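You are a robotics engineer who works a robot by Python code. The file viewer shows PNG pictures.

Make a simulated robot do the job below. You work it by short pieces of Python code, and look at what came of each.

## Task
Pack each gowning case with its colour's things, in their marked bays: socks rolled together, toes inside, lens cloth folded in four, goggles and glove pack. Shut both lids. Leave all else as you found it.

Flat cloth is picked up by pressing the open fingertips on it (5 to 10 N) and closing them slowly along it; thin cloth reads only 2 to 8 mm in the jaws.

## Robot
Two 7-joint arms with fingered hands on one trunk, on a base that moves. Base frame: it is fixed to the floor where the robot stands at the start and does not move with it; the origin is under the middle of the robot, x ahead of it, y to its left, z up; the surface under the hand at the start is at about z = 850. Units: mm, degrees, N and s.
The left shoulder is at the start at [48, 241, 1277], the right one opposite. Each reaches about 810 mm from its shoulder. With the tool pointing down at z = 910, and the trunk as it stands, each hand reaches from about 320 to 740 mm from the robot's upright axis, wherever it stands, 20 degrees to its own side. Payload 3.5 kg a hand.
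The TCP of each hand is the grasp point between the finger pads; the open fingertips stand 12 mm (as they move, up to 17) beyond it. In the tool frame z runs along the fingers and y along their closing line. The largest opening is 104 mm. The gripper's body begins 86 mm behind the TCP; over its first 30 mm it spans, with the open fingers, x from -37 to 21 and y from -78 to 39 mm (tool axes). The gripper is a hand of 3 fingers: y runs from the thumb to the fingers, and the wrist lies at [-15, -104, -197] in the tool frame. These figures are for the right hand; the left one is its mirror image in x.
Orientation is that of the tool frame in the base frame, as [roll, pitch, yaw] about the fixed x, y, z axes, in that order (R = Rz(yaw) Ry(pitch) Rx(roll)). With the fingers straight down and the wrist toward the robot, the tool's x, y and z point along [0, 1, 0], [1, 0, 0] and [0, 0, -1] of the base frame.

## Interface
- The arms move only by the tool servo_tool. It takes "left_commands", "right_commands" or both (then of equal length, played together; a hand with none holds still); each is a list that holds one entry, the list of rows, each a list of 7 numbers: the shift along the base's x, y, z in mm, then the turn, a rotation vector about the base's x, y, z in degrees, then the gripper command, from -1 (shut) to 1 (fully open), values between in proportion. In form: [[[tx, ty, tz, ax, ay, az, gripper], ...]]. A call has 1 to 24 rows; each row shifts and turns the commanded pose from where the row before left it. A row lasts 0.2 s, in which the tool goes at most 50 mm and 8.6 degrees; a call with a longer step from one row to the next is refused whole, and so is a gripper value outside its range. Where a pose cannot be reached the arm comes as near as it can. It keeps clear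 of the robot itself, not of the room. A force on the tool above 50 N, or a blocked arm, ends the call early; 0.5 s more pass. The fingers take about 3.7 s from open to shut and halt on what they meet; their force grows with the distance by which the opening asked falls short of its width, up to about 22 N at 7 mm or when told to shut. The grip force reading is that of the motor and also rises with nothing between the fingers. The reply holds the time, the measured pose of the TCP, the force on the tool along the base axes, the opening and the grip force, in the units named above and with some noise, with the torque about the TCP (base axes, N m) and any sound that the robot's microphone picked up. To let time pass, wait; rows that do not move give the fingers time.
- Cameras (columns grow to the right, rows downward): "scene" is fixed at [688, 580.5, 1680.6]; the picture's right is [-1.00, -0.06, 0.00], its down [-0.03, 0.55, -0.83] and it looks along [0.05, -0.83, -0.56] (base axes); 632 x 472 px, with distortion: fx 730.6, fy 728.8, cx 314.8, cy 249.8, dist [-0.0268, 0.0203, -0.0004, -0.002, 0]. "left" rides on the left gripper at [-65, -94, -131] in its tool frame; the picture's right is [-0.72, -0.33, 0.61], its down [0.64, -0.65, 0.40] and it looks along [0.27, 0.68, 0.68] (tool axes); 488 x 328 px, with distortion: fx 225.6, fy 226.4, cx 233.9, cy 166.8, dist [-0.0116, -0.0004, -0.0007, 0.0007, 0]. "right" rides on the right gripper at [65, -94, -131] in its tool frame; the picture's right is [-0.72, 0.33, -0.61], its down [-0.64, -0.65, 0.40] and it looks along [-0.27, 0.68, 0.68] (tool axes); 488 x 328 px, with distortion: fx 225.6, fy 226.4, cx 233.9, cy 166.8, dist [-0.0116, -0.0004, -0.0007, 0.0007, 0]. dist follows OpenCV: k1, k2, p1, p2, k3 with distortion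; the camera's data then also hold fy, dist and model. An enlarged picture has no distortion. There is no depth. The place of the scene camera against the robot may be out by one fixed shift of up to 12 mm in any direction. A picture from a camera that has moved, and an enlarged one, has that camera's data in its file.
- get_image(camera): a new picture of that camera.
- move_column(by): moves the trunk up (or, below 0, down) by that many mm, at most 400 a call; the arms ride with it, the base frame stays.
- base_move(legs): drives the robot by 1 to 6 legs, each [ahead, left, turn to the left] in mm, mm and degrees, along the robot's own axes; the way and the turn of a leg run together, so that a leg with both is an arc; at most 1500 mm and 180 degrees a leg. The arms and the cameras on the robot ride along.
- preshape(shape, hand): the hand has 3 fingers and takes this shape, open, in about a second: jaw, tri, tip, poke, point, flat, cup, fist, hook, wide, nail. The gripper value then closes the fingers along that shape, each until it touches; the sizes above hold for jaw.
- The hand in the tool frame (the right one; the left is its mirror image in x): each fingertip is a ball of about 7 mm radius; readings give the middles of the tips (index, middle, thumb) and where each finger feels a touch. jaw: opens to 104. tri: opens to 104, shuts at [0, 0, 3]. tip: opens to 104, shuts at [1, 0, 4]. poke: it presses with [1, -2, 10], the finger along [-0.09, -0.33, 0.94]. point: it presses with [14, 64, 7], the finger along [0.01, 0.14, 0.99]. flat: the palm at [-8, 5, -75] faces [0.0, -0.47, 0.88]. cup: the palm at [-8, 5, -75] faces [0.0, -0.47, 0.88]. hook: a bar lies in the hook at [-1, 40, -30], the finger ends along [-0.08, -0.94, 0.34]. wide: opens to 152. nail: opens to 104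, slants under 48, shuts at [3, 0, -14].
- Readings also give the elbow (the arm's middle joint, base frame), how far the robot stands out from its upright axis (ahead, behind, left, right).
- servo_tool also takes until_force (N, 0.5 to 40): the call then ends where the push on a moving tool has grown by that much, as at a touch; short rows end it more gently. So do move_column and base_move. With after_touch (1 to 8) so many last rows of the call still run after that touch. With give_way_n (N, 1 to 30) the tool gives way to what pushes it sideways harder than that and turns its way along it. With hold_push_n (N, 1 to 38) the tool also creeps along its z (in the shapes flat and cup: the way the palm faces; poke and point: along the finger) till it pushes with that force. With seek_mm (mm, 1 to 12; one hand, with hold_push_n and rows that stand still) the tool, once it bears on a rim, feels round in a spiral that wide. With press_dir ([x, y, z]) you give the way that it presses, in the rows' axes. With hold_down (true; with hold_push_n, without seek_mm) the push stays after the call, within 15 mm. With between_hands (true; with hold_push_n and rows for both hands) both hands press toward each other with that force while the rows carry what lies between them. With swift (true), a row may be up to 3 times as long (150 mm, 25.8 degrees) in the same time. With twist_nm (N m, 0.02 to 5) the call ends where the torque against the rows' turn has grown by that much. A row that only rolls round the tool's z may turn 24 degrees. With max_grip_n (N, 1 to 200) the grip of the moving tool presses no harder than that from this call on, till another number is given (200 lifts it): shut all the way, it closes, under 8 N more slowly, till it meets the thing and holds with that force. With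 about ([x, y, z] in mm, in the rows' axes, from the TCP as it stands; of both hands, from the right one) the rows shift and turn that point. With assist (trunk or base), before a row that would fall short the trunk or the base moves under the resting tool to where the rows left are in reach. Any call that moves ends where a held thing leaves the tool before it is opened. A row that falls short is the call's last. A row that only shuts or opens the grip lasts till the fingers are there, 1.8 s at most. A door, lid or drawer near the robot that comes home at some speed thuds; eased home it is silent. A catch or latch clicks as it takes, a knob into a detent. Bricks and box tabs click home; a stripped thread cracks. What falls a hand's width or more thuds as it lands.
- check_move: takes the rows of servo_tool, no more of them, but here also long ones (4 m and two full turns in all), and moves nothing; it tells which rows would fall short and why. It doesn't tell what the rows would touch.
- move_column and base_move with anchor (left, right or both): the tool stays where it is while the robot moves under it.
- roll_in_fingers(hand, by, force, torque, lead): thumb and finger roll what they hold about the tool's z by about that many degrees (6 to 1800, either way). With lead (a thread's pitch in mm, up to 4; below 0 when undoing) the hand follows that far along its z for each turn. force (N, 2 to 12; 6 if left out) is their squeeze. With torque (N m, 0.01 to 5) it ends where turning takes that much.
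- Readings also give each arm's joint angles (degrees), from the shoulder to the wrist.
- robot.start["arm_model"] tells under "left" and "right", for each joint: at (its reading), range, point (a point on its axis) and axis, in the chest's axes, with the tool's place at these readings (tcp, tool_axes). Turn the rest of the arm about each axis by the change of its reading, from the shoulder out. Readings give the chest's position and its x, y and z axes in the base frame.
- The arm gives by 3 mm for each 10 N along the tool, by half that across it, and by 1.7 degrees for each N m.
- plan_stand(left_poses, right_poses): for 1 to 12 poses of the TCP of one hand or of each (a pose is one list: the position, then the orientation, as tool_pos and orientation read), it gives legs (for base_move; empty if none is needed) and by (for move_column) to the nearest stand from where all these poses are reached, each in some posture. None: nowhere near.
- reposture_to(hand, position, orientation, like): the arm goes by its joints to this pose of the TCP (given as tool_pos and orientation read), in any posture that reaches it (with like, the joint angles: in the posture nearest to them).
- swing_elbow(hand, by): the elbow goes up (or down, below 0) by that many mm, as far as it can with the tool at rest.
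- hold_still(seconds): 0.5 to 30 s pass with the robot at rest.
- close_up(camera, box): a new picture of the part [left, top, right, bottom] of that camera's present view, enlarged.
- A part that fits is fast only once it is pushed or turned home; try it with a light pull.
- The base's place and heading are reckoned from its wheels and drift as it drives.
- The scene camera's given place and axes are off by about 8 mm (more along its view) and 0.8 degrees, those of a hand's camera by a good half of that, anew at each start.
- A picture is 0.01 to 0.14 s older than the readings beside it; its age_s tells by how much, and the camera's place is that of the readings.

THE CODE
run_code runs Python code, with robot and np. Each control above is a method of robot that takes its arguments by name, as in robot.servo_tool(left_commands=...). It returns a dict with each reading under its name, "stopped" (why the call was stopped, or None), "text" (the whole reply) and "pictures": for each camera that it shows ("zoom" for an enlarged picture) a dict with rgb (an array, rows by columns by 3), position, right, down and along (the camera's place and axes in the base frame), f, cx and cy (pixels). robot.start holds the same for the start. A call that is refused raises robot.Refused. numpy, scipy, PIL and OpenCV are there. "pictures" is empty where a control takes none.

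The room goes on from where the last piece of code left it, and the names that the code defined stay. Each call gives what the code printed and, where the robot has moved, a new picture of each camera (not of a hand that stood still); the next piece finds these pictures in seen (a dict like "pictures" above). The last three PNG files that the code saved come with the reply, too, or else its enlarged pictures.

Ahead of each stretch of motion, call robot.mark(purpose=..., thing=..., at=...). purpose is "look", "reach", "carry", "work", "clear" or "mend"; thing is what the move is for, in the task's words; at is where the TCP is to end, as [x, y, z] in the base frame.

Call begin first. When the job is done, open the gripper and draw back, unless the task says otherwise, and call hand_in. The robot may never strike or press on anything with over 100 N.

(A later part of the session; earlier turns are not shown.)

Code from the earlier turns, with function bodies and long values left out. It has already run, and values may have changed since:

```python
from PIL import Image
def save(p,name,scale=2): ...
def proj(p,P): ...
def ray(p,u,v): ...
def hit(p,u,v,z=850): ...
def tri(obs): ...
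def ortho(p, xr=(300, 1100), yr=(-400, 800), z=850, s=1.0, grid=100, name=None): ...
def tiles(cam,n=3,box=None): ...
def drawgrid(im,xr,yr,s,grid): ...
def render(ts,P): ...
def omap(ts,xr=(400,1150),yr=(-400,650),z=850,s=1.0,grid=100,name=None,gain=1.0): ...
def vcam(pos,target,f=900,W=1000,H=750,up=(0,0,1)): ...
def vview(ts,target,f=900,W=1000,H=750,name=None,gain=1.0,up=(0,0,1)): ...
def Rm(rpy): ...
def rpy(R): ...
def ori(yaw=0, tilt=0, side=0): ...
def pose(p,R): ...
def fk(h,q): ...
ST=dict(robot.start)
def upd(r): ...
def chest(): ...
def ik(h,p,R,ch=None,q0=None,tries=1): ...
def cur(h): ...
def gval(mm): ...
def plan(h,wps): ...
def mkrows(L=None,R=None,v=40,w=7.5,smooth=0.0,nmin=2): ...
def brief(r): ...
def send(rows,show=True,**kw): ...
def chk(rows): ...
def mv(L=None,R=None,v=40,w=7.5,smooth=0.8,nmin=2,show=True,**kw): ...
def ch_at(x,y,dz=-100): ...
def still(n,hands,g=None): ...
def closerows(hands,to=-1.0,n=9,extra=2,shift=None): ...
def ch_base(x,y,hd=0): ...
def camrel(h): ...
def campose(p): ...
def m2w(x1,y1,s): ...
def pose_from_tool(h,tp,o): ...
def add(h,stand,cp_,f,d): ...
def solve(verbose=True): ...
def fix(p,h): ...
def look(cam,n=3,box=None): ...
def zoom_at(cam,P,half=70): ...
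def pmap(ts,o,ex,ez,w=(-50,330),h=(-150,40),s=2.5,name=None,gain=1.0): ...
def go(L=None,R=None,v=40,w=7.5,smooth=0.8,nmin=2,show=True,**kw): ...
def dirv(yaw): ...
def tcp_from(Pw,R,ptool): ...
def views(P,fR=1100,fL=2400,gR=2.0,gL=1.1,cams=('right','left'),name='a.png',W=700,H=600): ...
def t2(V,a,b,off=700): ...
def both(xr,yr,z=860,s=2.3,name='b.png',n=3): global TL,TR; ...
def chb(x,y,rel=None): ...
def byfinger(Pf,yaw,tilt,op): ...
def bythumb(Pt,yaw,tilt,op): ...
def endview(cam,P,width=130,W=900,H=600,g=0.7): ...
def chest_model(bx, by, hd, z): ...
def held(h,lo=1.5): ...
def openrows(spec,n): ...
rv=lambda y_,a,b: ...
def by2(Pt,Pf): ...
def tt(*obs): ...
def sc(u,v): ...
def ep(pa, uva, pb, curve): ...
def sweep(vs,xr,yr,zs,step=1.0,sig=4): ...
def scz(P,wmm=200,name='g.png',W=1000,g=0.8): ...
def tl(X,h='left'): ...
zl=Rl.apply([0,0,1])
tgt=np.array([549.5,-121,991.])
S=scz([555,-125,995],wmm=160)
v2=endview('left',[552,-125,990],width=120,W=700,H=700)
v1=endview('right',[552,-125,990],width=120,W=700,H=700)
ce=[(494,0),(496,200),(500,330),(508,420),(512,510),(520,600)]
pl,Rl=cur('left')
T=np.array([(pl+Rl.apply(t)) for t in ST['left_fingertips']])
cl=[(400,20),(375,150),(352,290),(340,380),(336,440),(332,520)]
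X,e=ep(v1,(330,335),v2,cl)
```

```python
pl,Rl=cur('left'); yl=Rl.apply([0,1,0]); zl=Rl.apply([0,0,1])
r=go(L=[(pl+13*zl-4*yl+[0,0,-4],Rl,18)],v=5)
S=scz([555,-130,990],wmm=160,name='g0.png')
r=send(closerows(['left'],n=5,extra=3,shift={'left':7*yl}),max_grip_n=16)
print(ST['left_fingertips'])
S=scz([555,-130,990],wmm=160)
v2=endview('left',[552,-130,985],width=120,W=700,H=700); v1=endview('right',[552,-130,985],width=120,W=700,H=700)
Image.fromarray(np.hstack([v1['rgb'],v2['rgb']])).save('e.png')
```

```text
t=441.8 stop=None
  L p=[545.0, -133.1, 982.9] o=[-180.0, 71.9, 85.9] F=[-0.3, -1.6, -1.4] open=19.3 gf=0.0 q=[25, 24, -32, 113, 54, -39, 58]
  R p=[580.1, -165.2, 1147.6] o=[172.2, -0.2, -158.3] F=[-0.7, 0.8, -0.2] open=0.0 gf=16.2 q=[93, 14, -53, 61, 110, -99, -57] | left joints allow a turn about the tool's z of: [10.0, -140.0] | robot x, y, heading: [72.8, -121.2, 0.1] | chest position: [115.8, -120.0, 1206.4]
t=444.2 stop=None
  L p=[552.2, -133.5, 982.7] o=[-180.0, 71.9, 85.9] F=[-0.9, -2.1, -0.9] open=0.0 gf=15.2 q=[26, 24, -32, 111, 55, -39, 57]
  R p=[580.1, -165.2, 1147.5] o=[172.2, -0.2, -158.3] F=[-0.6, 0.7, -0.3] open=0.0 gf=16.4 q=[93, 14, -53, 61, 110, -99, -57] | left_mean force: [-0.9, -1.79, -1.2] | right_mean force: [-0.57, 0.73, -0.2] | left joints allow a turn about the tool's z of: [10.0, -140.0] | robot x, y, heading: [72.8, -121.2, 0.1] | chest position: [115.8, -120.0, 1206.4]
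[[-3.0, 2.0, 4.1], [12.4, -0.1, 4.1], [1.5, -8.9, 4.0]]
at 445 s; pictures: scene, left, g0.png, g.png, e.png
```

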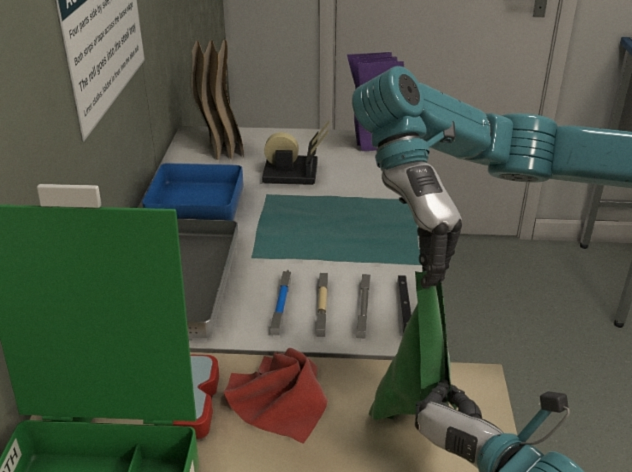

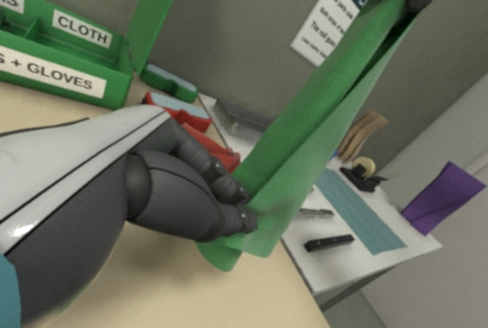

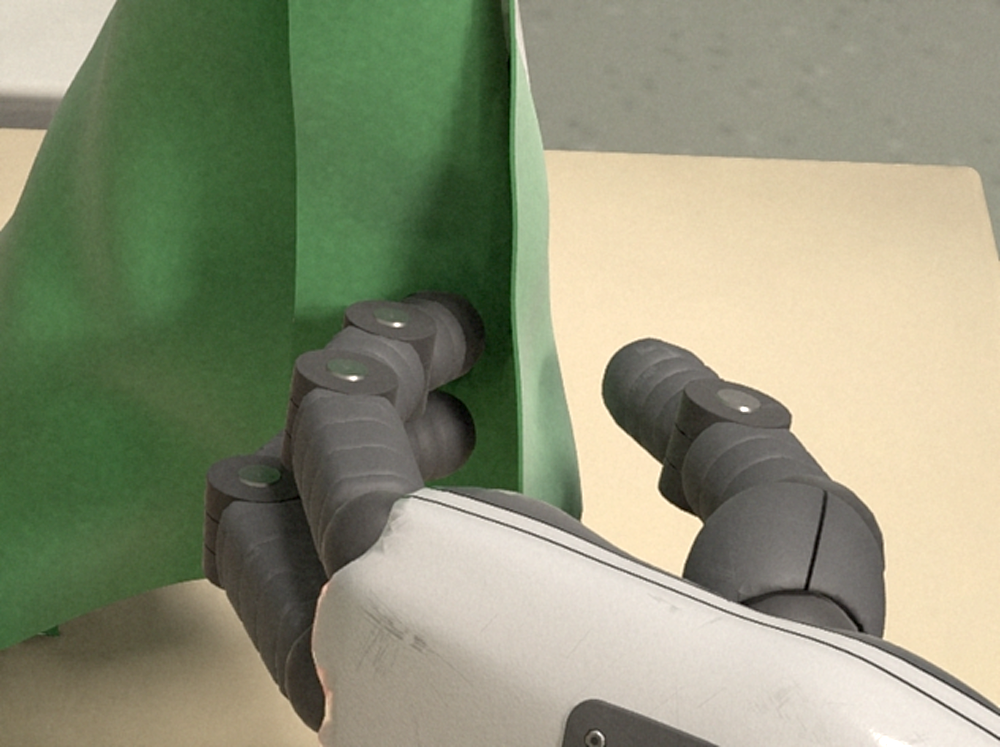

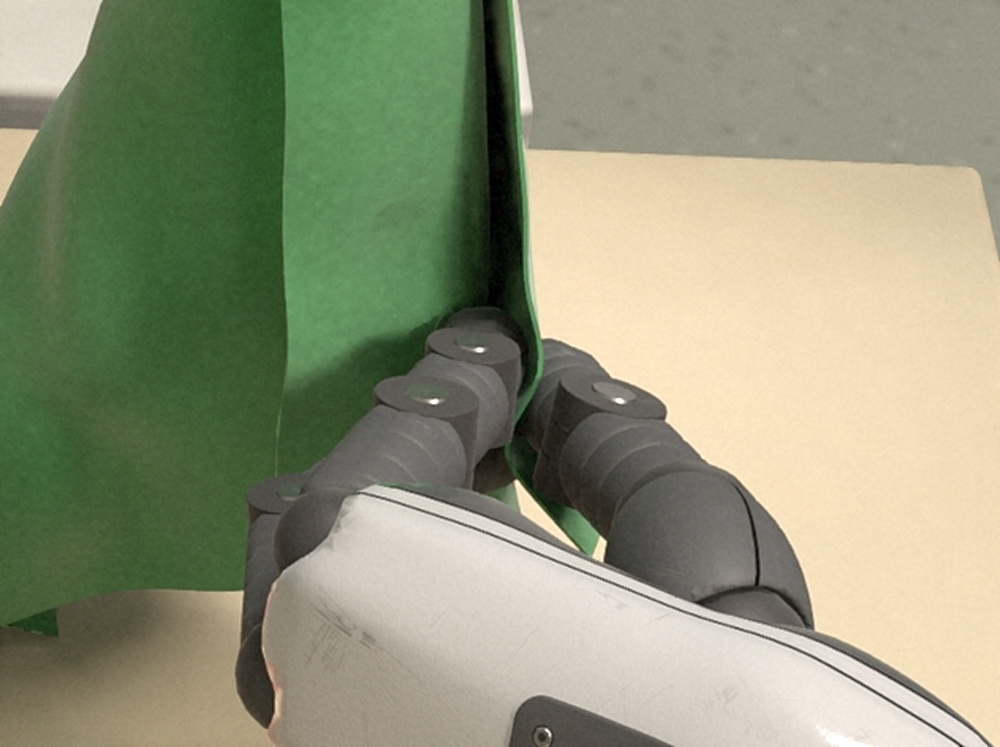

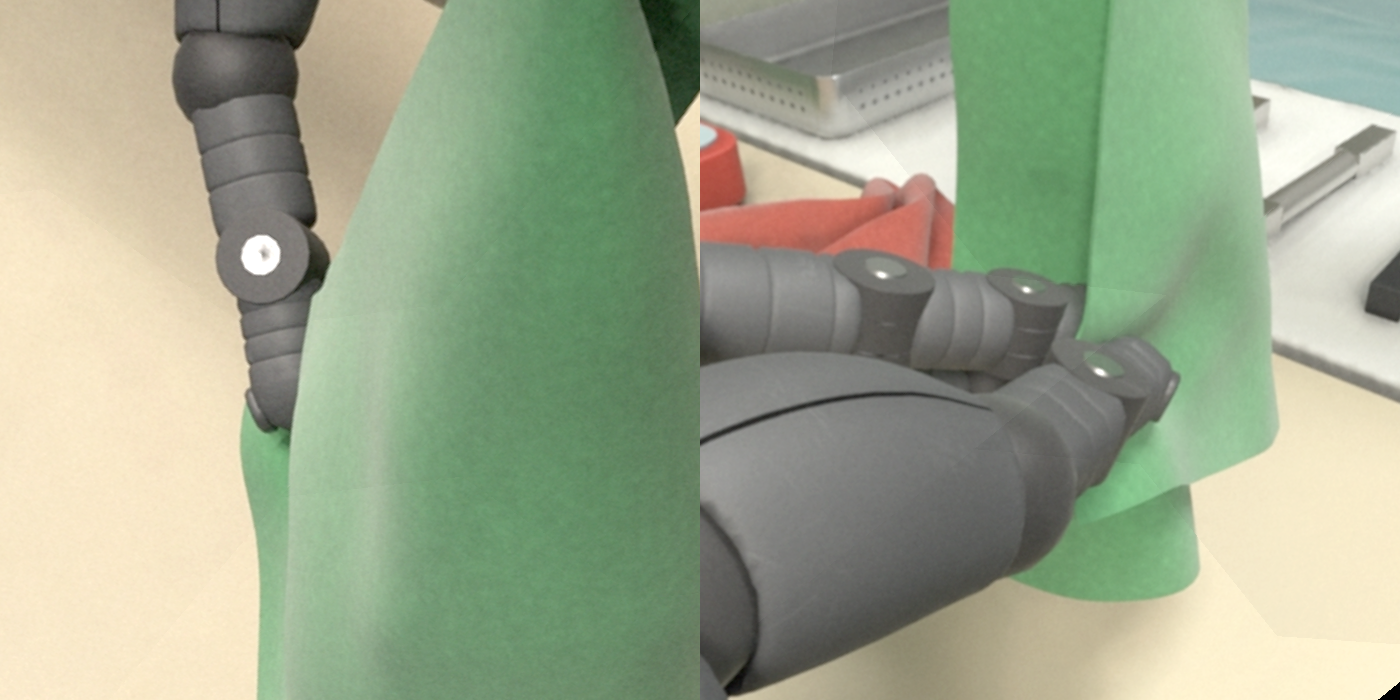

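```python
pl,_=cur('left'); pr,_=cur('right'); D0=np.linalg.norm(pl-pr); print(D0)
robot.mark(purpose='work',thing='green lens cloth',at=[545,22,1095])
Rw=[];Lw=[]
for f,ang,yr,yl_,sl,sr in [(0.25,32,88,-3,-62,3),(0.5,52,58,-2,-48,9),(0.75,72,28,-1,-33,15),(1,90,0,0,-20,20)]:
    PR=np.array([580,-165,1148])*(1-f)+np.array([545,-143,1095])*f
    a=np.radians(ang); d=np.array([-0.16*(1-f),np.sin(a),-np.cos(a)]); d/=np.linalg.norm(d)
    Rw.append((PR,ori(yr,8*(1-f),sr),None)); Lw.append((PR+164*d,ori(yl_,0,sl),None))
r=go(R=Rw,L=Lw,v=18,w=6.5)
S=scz([560,-60,1020],wmm=420)
v1=endview('right',[545,-60,1010],width=300,W=700,H=700); v2=endview('left',[545,-60,1010],width=300,W=700,H=700)
Image.fromarray(np.hstack([v1['rgb'],v2['rgb']])).save('e.png')
```

```text
170.12448383463206
t=449.4 stop=None
  L p=[544.0, 21.2, 1095.6] o=[179.8, 20.0, 89.7] F=[-0.1, -1.0, -1.4] open=0.0 gf=15.9 q=[65, 40, -35, 126, 57, -98, 67]
  R p=[545.7, -143.3, 1095.6] o=[179.7, -19.7, 90.0] F=[-0.8, 0.6, 0.0] open=0.0 gf=15.8 q=[90, 29, -68, 119, 56, -89, 90] | left joints allow a turn about the tool's z of: [220.0, -150.0] | right joints allow a turn about the tool's z of: [130.0, -230.0] | robot x, y, heading: [72.8, -121.2, 0.1] | chest position: [115.5, -119.9, 1207.6]
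at 451 s; pictures: scene, right, left, g.png, e.png
```

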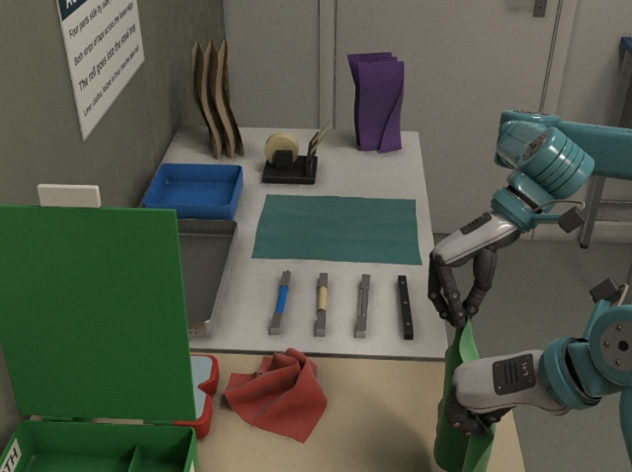

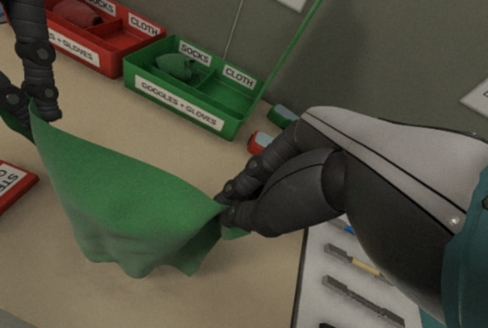

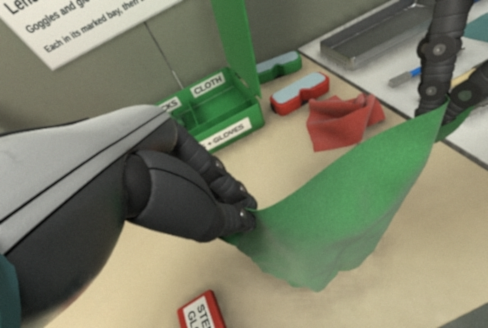

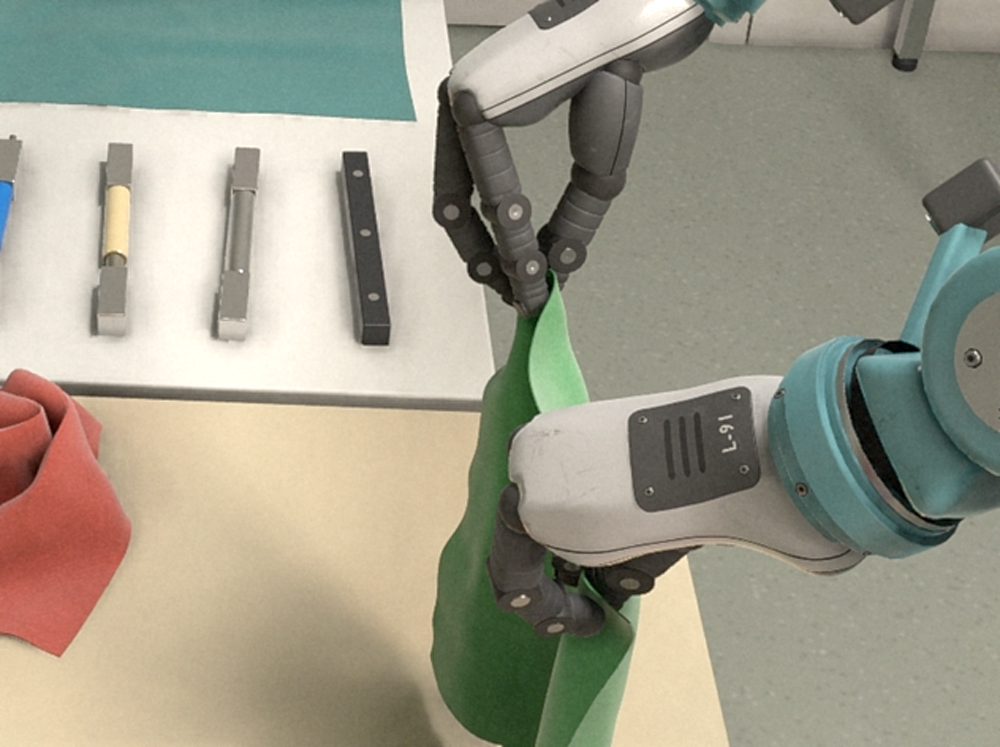

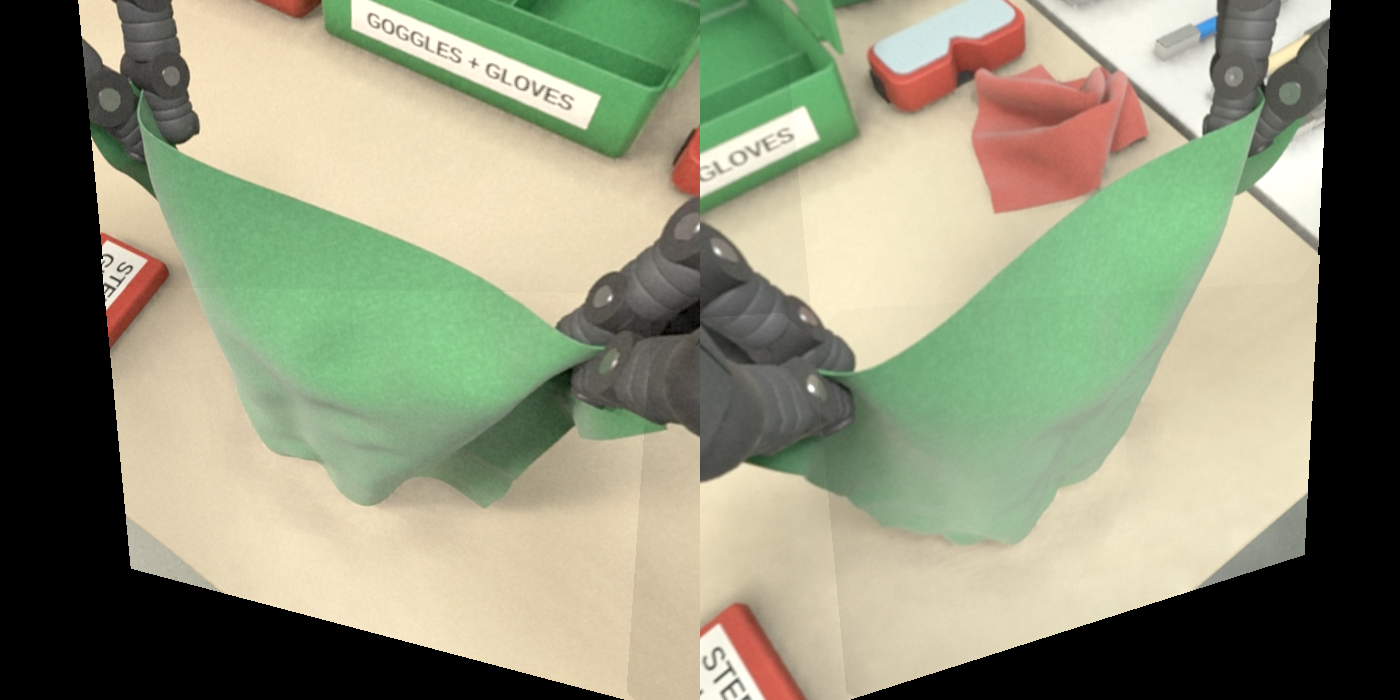

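```python
print('mid bulge',tt((v1,368,505),(v2,322,542)))
cs=[(440,680),(432,650),(436,590),(440,555),(465,520),(470,470),(483,400),(510,360),(520,320)]
print('D vs scene',ep(v1,(487,507),S,cs))
for z in (860,875,890): print(z,hit(v1,487,507,z).round(0),hit(v1,270,452,z).round(0),hit(v2,265,543,z).round(0),hit(v2,385,482,z).round(0))
print('B corner',tt((v1,667,430),(v2,597,122)))
w1=endview('right',[545,-60,900],width=330,W=800,H=500); w2=endview('left',[545,-60,900],width=330,W=800,H=500)
Image.fromarray(np.vstack([w1['rgb'],w2['rgb']])).save('e.png')
```

```text
mid bulge ([593.5, -42.6, 429.2], array([14.7, 14.7]))
D vs scene (array([ 566.2, -150.4,  857.8]), np.float64(0.04))
860 [ 566. -150.  860.] [516. -16. 860.] [531.  15. 860.] [517. -68. 860.]
875 [ 561. -149.  875.] [513. -21. 875.] [528.  14. 875.] [515. -65. 875.]
890 [ 556. -148.  890.] [511. -25. 890.] [524.  14. 890.] [512. -62. 890.]
B corner ([539.9, -165.4, 1084.0], array([3., 3.]))
at 451 s; pictures: e.png
```

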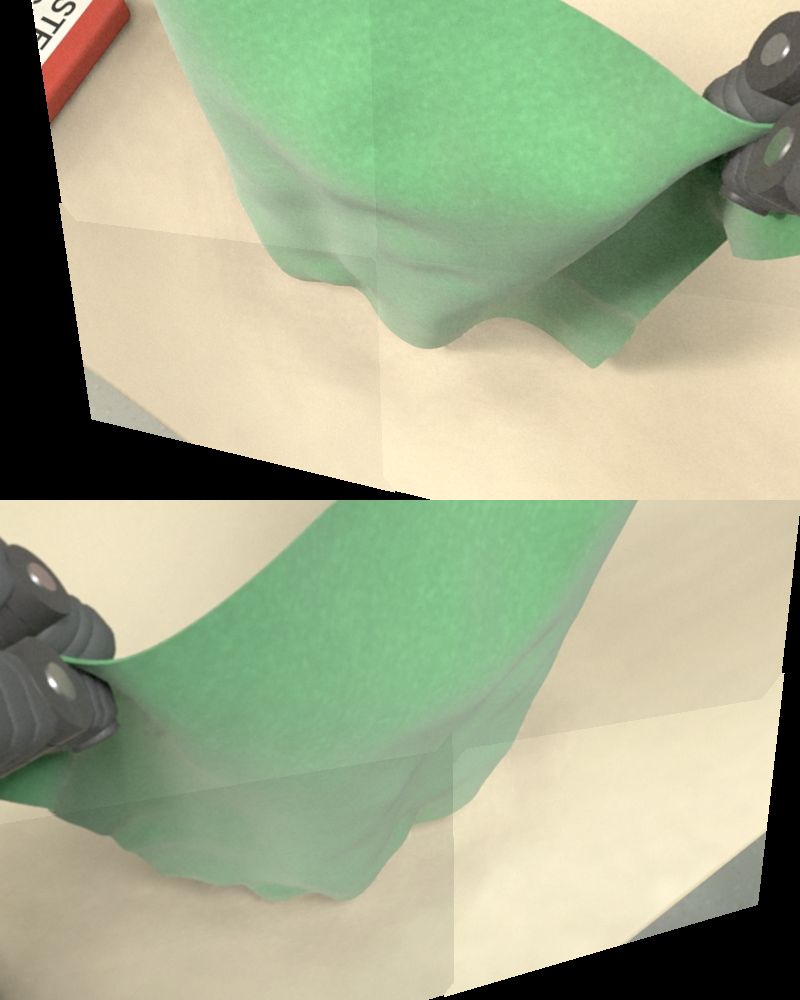

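```python
robot.mark(purpose='work',thing='green lens cloth',at=[745,-105,900])
def pair(x,z,yc,w,tilt,side,yaw=0):
    return ([x,yc+w/2,z],ori(-yaw,tilt,-side),None),([x,yc-w/2,z],ori(yaw,tilt,side),None)
def go2(ws,**kw):
    P=[pair(*w_) for w_ in ws]; return go(L=[p[0] for p in P],R=[p[1] for p in P],**kw)
r=go2([(510,1104,-40,168,5,20),(492,1092,-22,171,5,20),(545,1050,-20,171,0,20),(640,985,-20,171,-10,18),(745,905,-20,171,-20,15)],v=18,w=6)
both((440,820),(-200,160),z=853,s=1.9)
```

```text
Traceback (most recent call last):
  File "code149", line 6, in <module>
    r=go2([(510,1104,-40,168,5,20),(492,1092,-22,171,5,20),(545,1050,-20,171,0,20),(640,985,-20,171,-10,18),(745,905,-20,171,-20,15)],v=18,w=6)
  File "code149", line 5, in go2
    P=[pair(*w_) for w_ in ws]; return go(L=[p[0] for p in P],R=[p[1] for p in P],**kw)
                                       ~~^^^^^^^^^^^^^^^^^^^^^^^^^^^^^^^^^^^^^^^^^^^^^^
  File "code22", line 7, in go
    if 'every row is in reach' not in c['text']: raise Exception(c['text'])
                                                 ^^^^^^^^^^^^^^^^^^^^^^^^^^
Exception: right hand would fall short: row 22, 23 (row 22: the arm is stretched; short by 18.0 mm and 1.0 degrees; the last pose is in reach with the trunk moved by -100.0 mm; with assist the robot looks for a place from which the rows are in reach)
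left fingertips at the last pose, as now bent (base frame): [[745.0, 58.0, 902.0], [742.0, 75.0, 898.0], [737.0, 66.0, 903.0]]
right fingertips at the last pose, as now bent (base frame): [[743.0, -97.0, 904.0], [744.0, -116.0, 896.0], [739.0, -108.0, 903.0]]
at 451 s; pictures: scene
```

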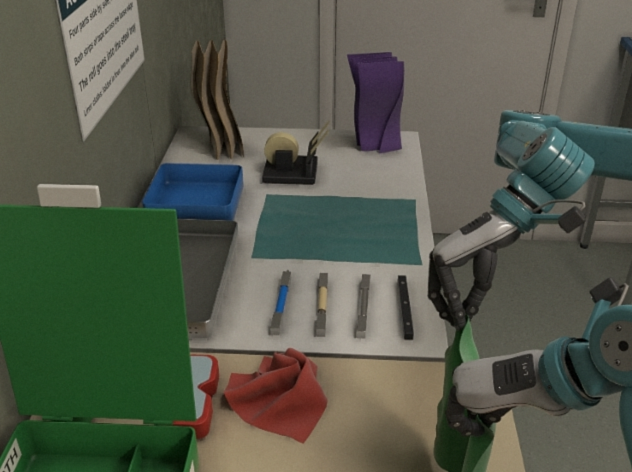

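```python
r=go2([(510,1104,-40,168,5,20),(492,1092,-22,171,5,20),(545,1050,-20,171,0,20),(640,985,-20,171,-6,18),(732,905,-20,171,-10,15)],v=18,w=6)
both((440,820),(-200,160),z=853,s=1.9)
```

```text
t=455.9 stop=None
  L p=[731.6, 65.7, 904.6] o=[-169.5, 14.5, 92.8] F=[-0.3, -0.5, -0.5] open=0.0 gf=15.8 q=[67, 21, -44, 58, 50, -69, 27]
  R p=[731.6, -105.5, 904.6] o=[-169.6, -14.8, 87.9] F=[-0.5, 0.4, 0.4] open=0.0 gf=16.4 q=[83, -2, -78, 37, 64, -56, 46] | left joints allow a turn about the tool's z of: [40.0, -60.0] | right joints allow a turn about the tool's z of: [20.0, -30.0] | robot x, y, heading: [72.8, -121.3, 0.1] | chest position: [115.6, -120.0, 1207.0]
at 456 s; pictures: scene, right, left, b.png
```

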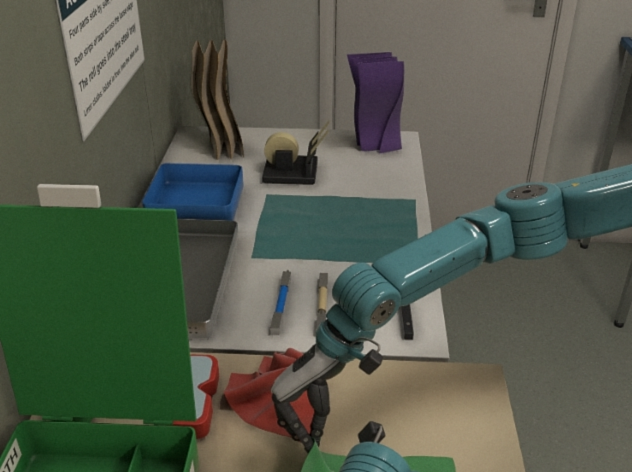

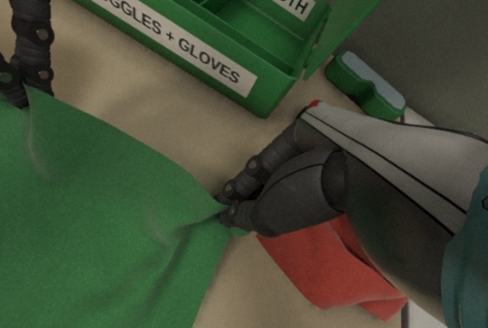

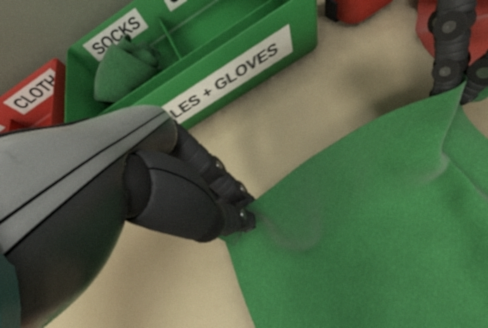

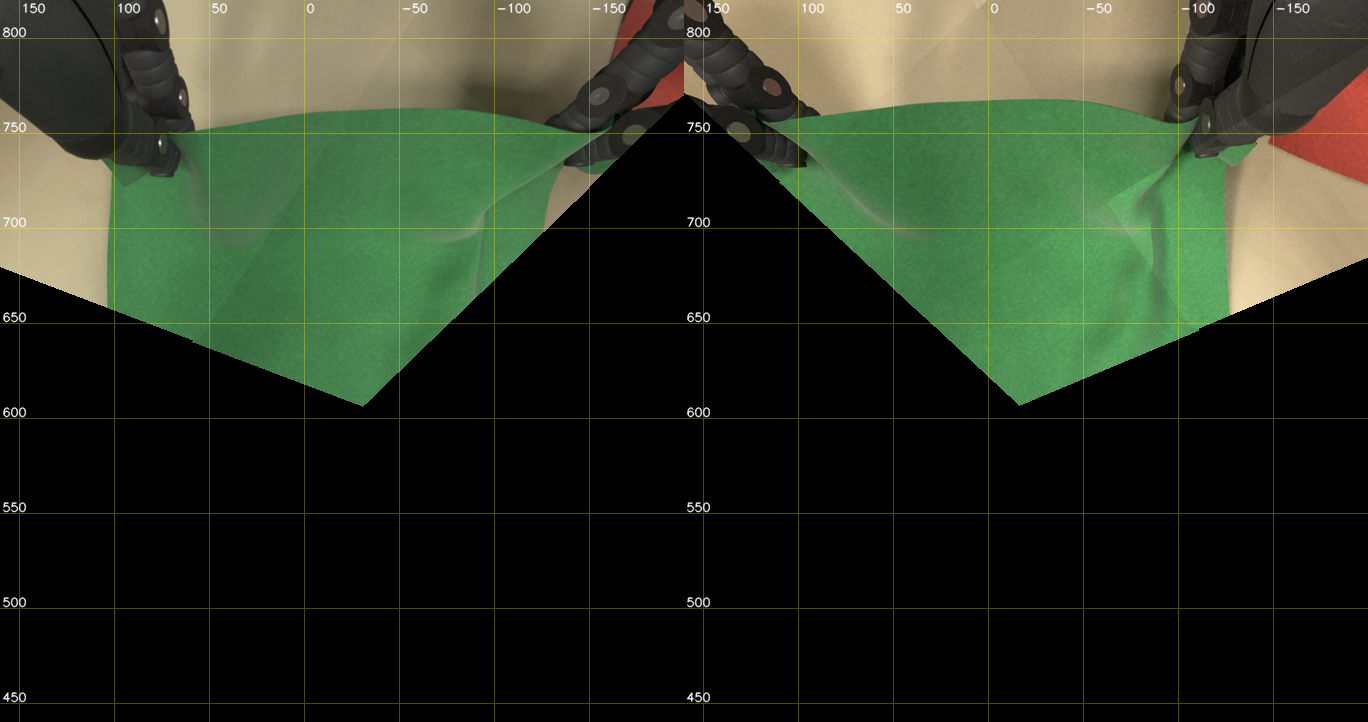

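```python
r=go2([(715,928,-18,176,-5,16),(670,950,-16,178,3,16),(610,945,-14,178,12,16)],v=16,w=6)
both((440,760),(-190,160),z=853,s=1.9)
S=scz([600,-125,860],wmm=300)
```

```text
t=458.4 stop=None
  L p=[610.9, 74.0, 945.7] o=[167.5, 15.9, 86.8] F=[-0.3, -0.9, -0.9] open=0.0 gf=15.4 q=[40, 47, -38, 117, 31, -64, 55]
  R p=[610.4, -102.9, 945.0] o=[167.5, -15.7, 92.9] F=[-1.0, 1.0, -0.6] open=0.0 gf=16.0 q=[77, 21, -86, 105, 22, -73, 95] | left joints allow a turn about the tool's z of: [210.0, -120.0] | right joints allow a turn about the tool's z of: [120.0, -360.0] | robot x, y, heading: [72.8, -121.2, 0.1] | chest position: [115.6, -119.9, 1207.7]
at 458 s; pictures: scene, right, left, b.png, g.png
```

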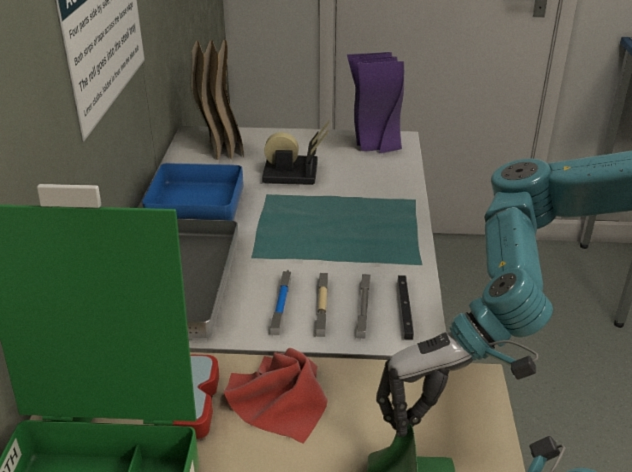

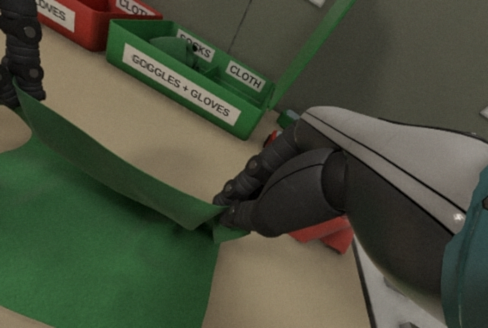

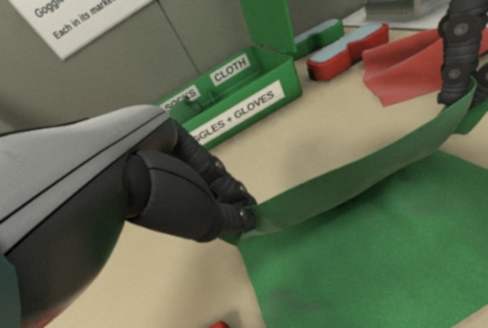

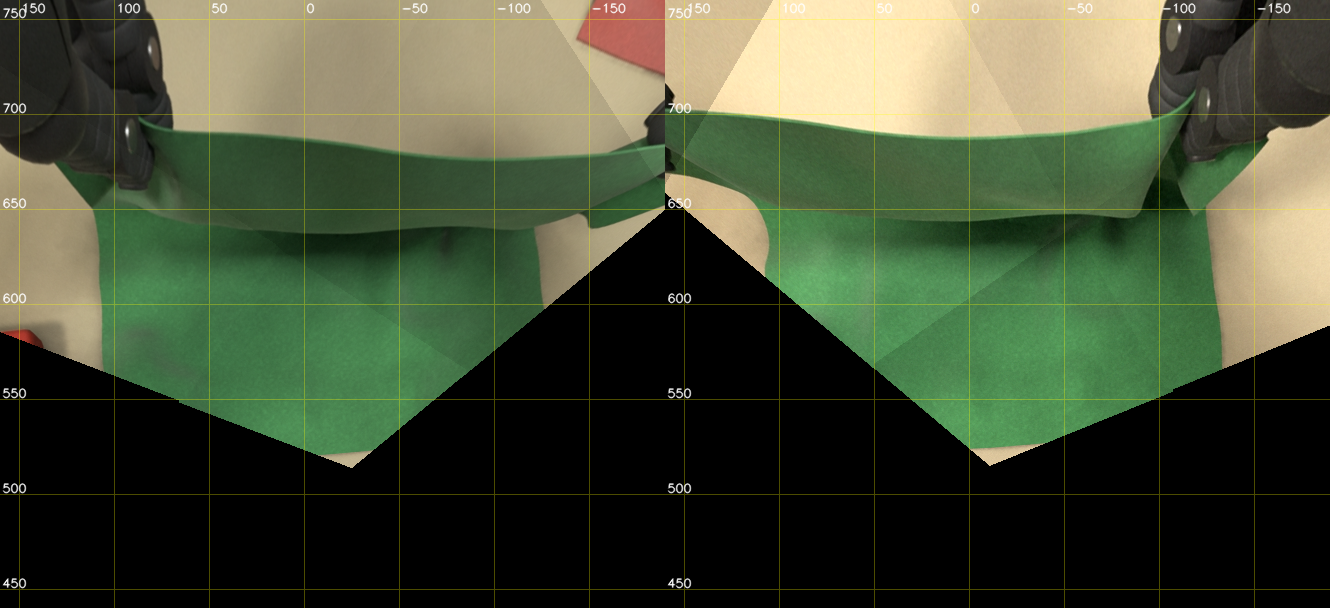

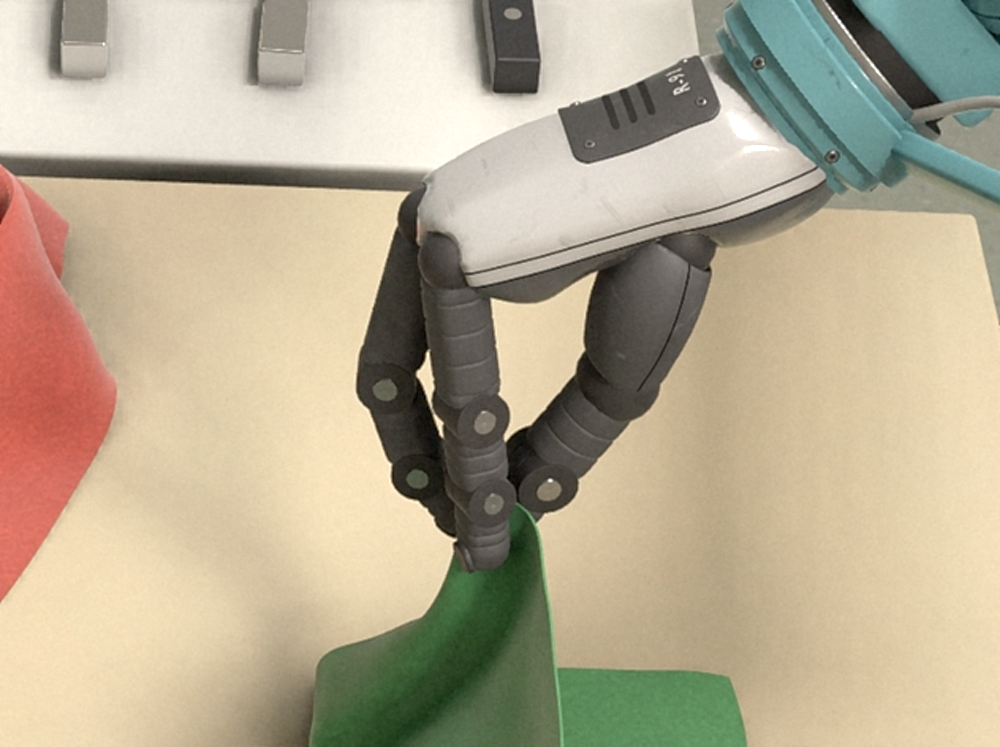

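```python
print('D',hit(S,728,677,852))
r=go2([(580,930,-14,178,22,14),(552,898,-14,178,32,12)],v=12,w=6)
both((470,720),(-190,160),z=853,s=1.9)
V1=endview('right',[545,-110,865],width=150,W=700,H=500); V2=endview('left',[545,80,865],width=150,W=700,H=500)
Image.fromarray(np.hstack([V2['rgb'],V1['rgb']])).save('e.png')
```

```text
D [ 533.5 -131.8  852. ]
t=460.4 stop=None
  L p=[551.4, 75.0, 897.0] o=[147.4, 10.2, 83.4] F=[-0.7, -1.3, -0.6] open=0.0 gf=15.5 q=[10, 48, -35, 128, -15, -47, 71]
  R p=[551.6, -103.4, 897.8] o=[147.7, -10.1, 96.8] F=[-1.6, 1.5, 0.3] open=0.0 gf=16.6 q=[67, 19, -102, 114, -14, -86, 107] | left joints allow a turn about the tool's z of: [60.0, -100.0] | right joints allow a turn about the tool's z of: [70.0, -360.0] | robot x, y, heading: [72.8, -121.3, 0.1] | chest position: [115.6, -120.0, 1207.2]
at 460 s; pictures: scene, right, left, b.png, e.png
```

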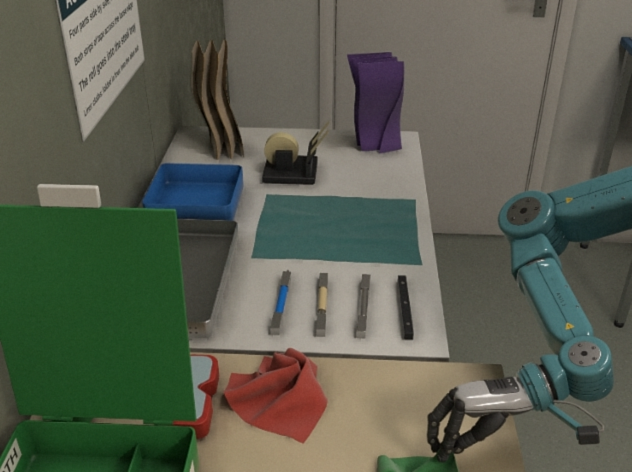

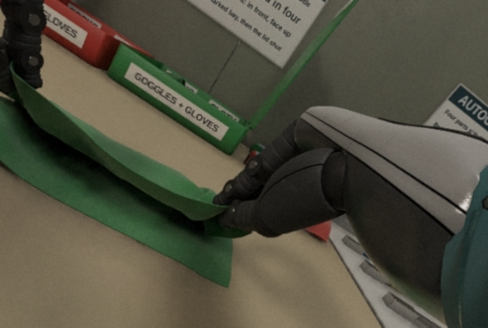

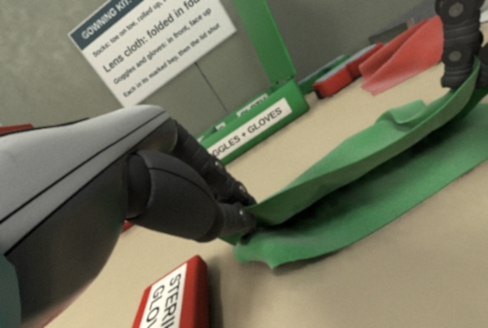

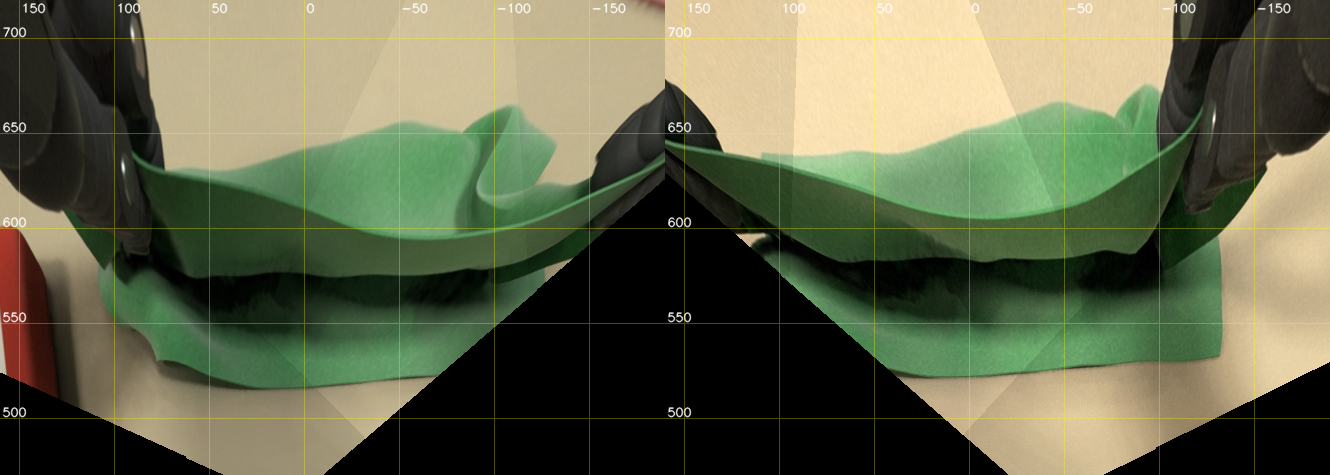

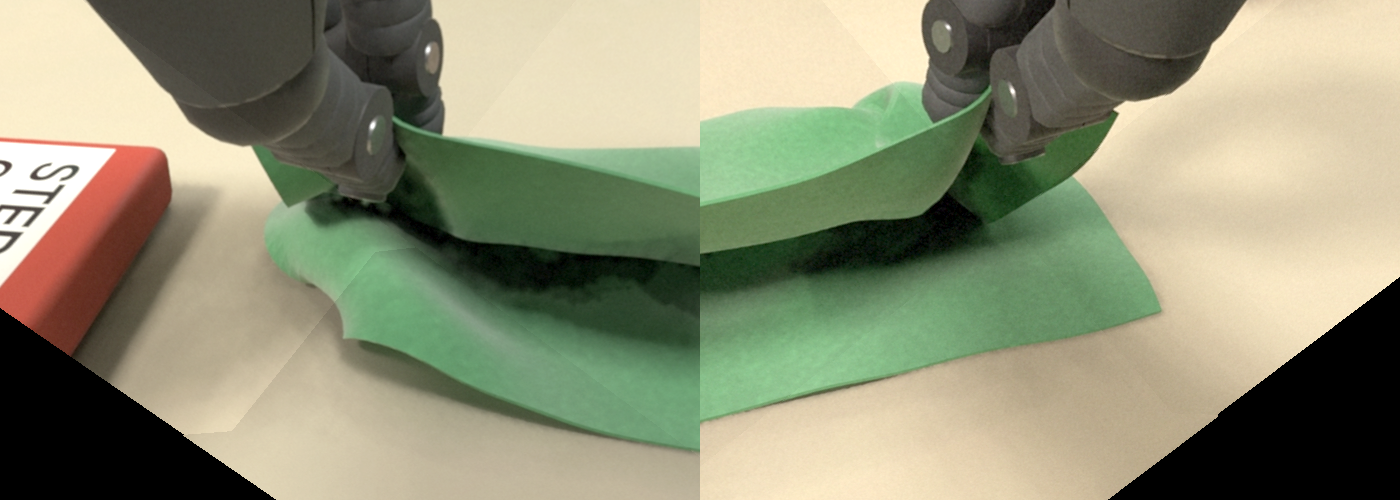

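```python
r=go(L=[([545,78,884],ori(3,34,-10),None),([543,79,872],ori(3,35,-10),None)],R=[([555,-105,882],ori(3,34,10),None),([556,-106,869],ori(3,35,10),None)],v=6,w=5)
both((470,720),(-190,160),z=855,s=1.9)
V1=endview('right',[555,-110,865],width=150,W=700,H=500); V2=endview('left',[545,80,865],width=150,W=700,H=500)
W1=endview('left',[580,-90,865],width=200,W=700,H=400); W2=endview('right',[570,60,865],width=200,W=700,H=400)
Image.fromarray(np.vstack([np.hstack([V2['rgb'],V1['rgb']]),np.hstack([W2['rgb'],W1['rgb']])])).save('e.png')
S=scz([590,-125,860],wmm=220)
```

```text
t=462.0 stop=None
  L p=[543.9, 79.2, 872.9] o=[144.9, 8.3, 87.5] F=[-0.7, -1.6, -0.6] open=0.0 gf=15.8 q=[3, 42, -34, 126, -28, -47, 74]
  R p=[556.7, -105.4, 869.4] o=[144.4, -8.2, 98.6] F=[-3.2, 2.0, 0.1] open=0.0 gf=16.0 q=[65, 18, -106, 108, -21, -84, 110] | left joints allow a turn about the tool's z of: [310.0, -80.0] | right joints allow a turn about the tool's z of: [90.0, -350.0] | robot x, y, heading: [72.8, -121.2, 0.1] | chest position: [115.5, -119.9, 1207.5]
at 462 s; pictures: scene, right, left, b.png, e.png, g.png
```

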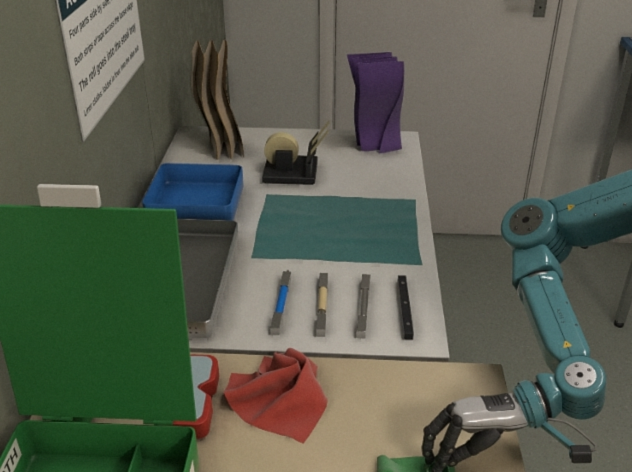

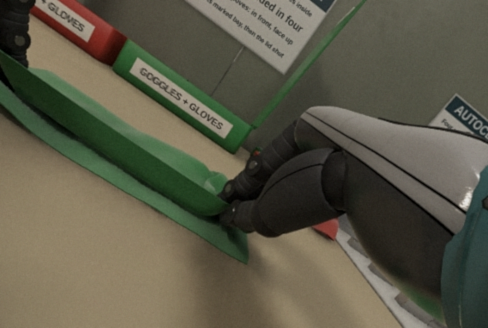

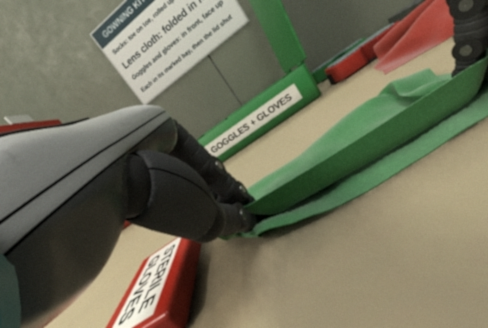

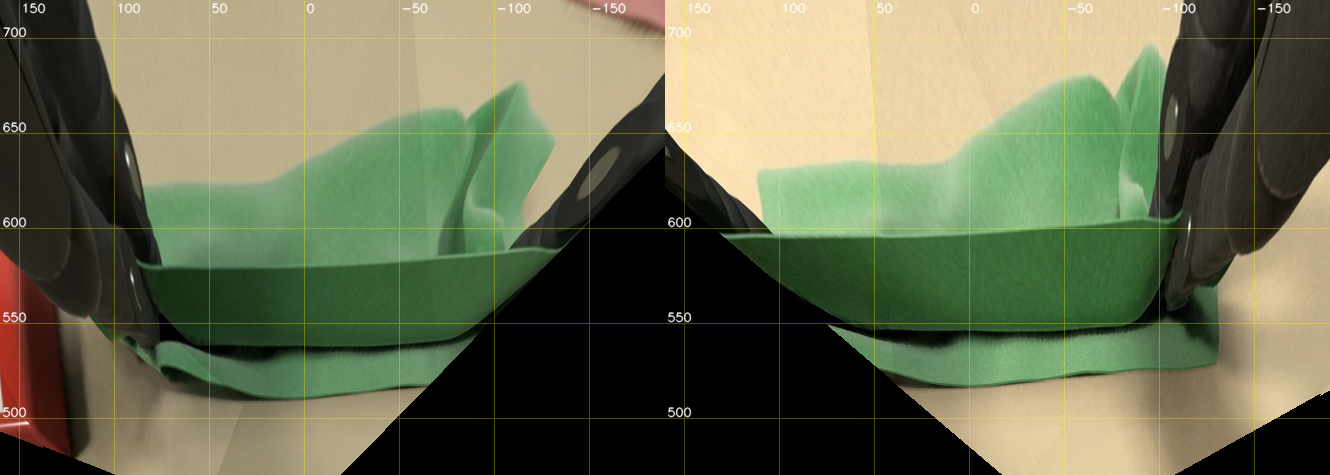

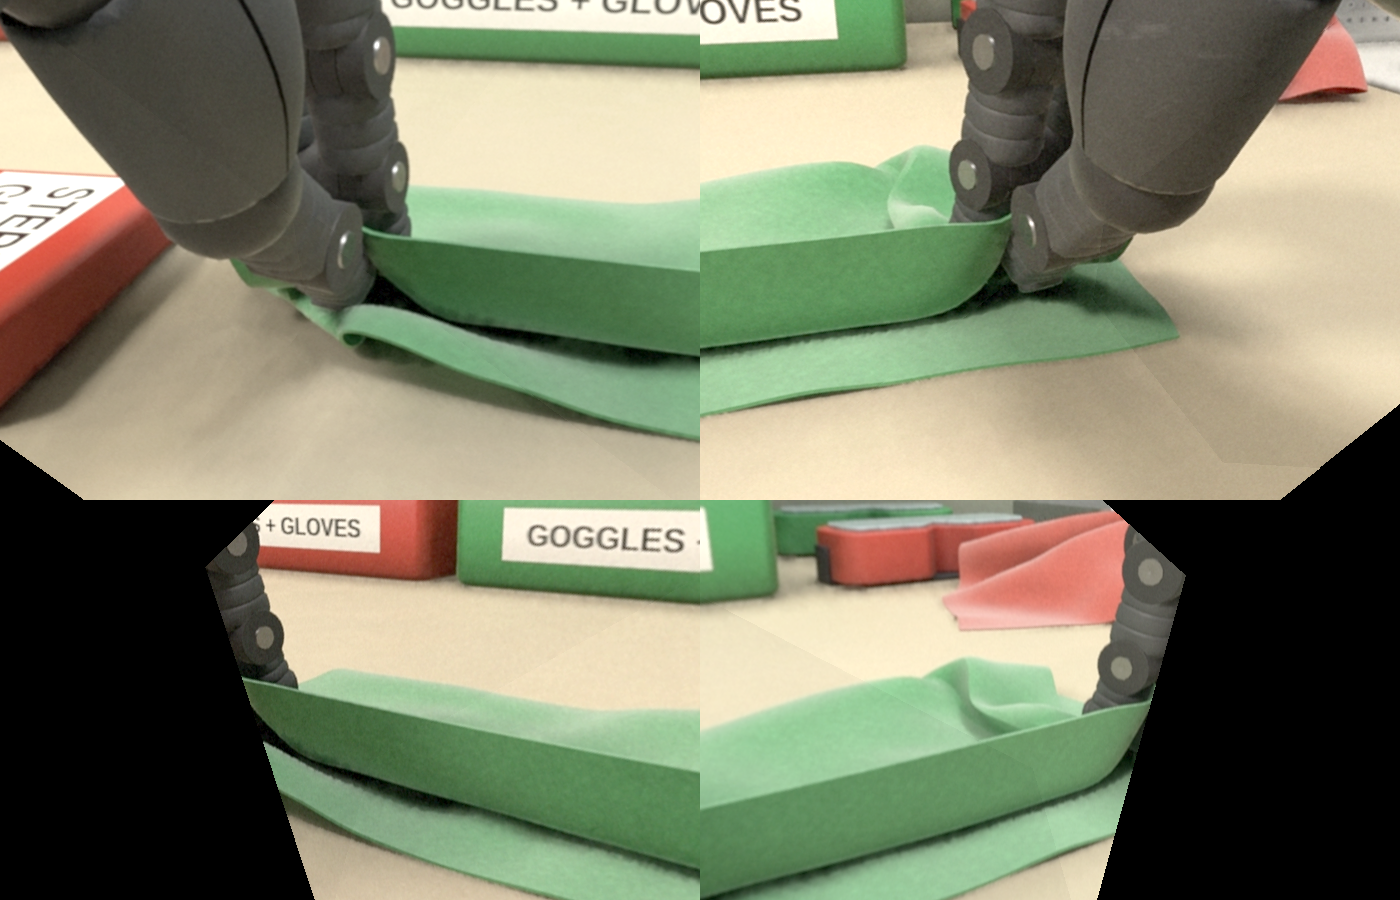

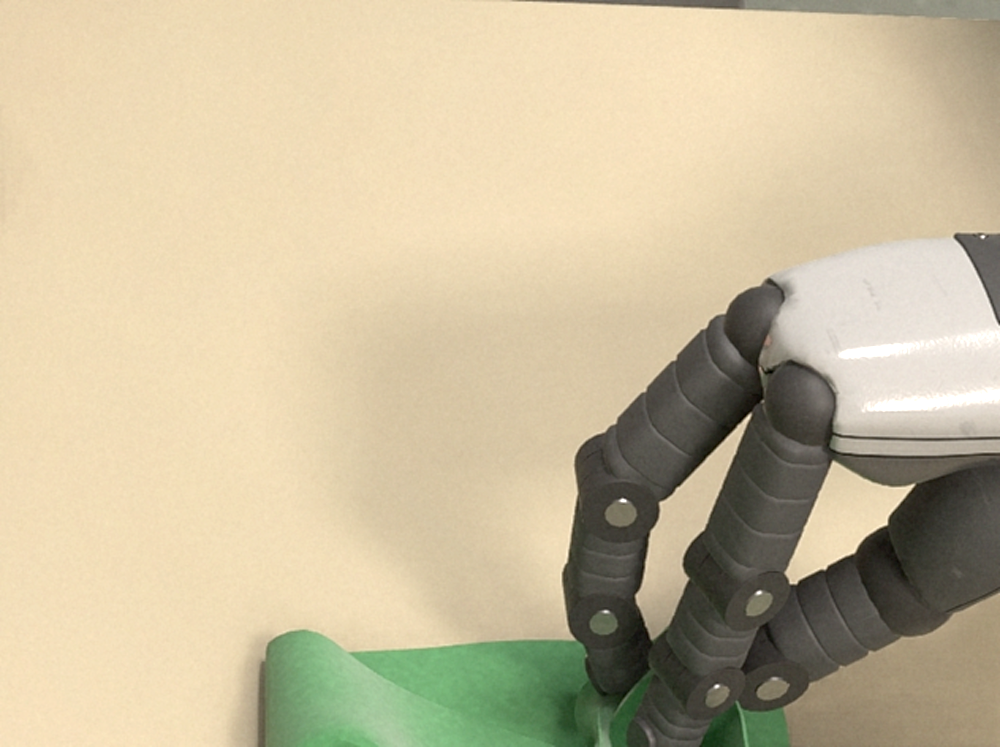

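```python
r=go(R=[([553,-106,878],ori(-3,35,0),None),([552,-107,872],ori(-8,35,-7),None)],v=5,w=4)
both((470,720),(-190,160),z=855,s=1.9)
S=scz([590,-125,860],wmm=220)
```

```text
t=464.0 stop=None
  L p=[543.7, 79.2, 872.9] o=[144.9, 8.3, 87.4] F=[-0.8, -1.9, -0.8] open=0.0 gf=16.2 q=[4, 42, -34, 126, -28, -47, 74]
  R p=[550.8, -107.8, 872.2] o=[144.9, 5.8, 77.9] F=[-1.7, 1.3, 0.0] open=0.0 gf=16.7 q=[62, 2, -102, 96, -14, -110, 99] | right joints allow a turn about the tool's z of: [30.0, -120.0] | robot x, y, heading: [72.8, -121.2, 0.1] | chest position: [115.7, -120.0, 1206.7]
at 464 s; pictures: scene, right, b.png, g.png
```

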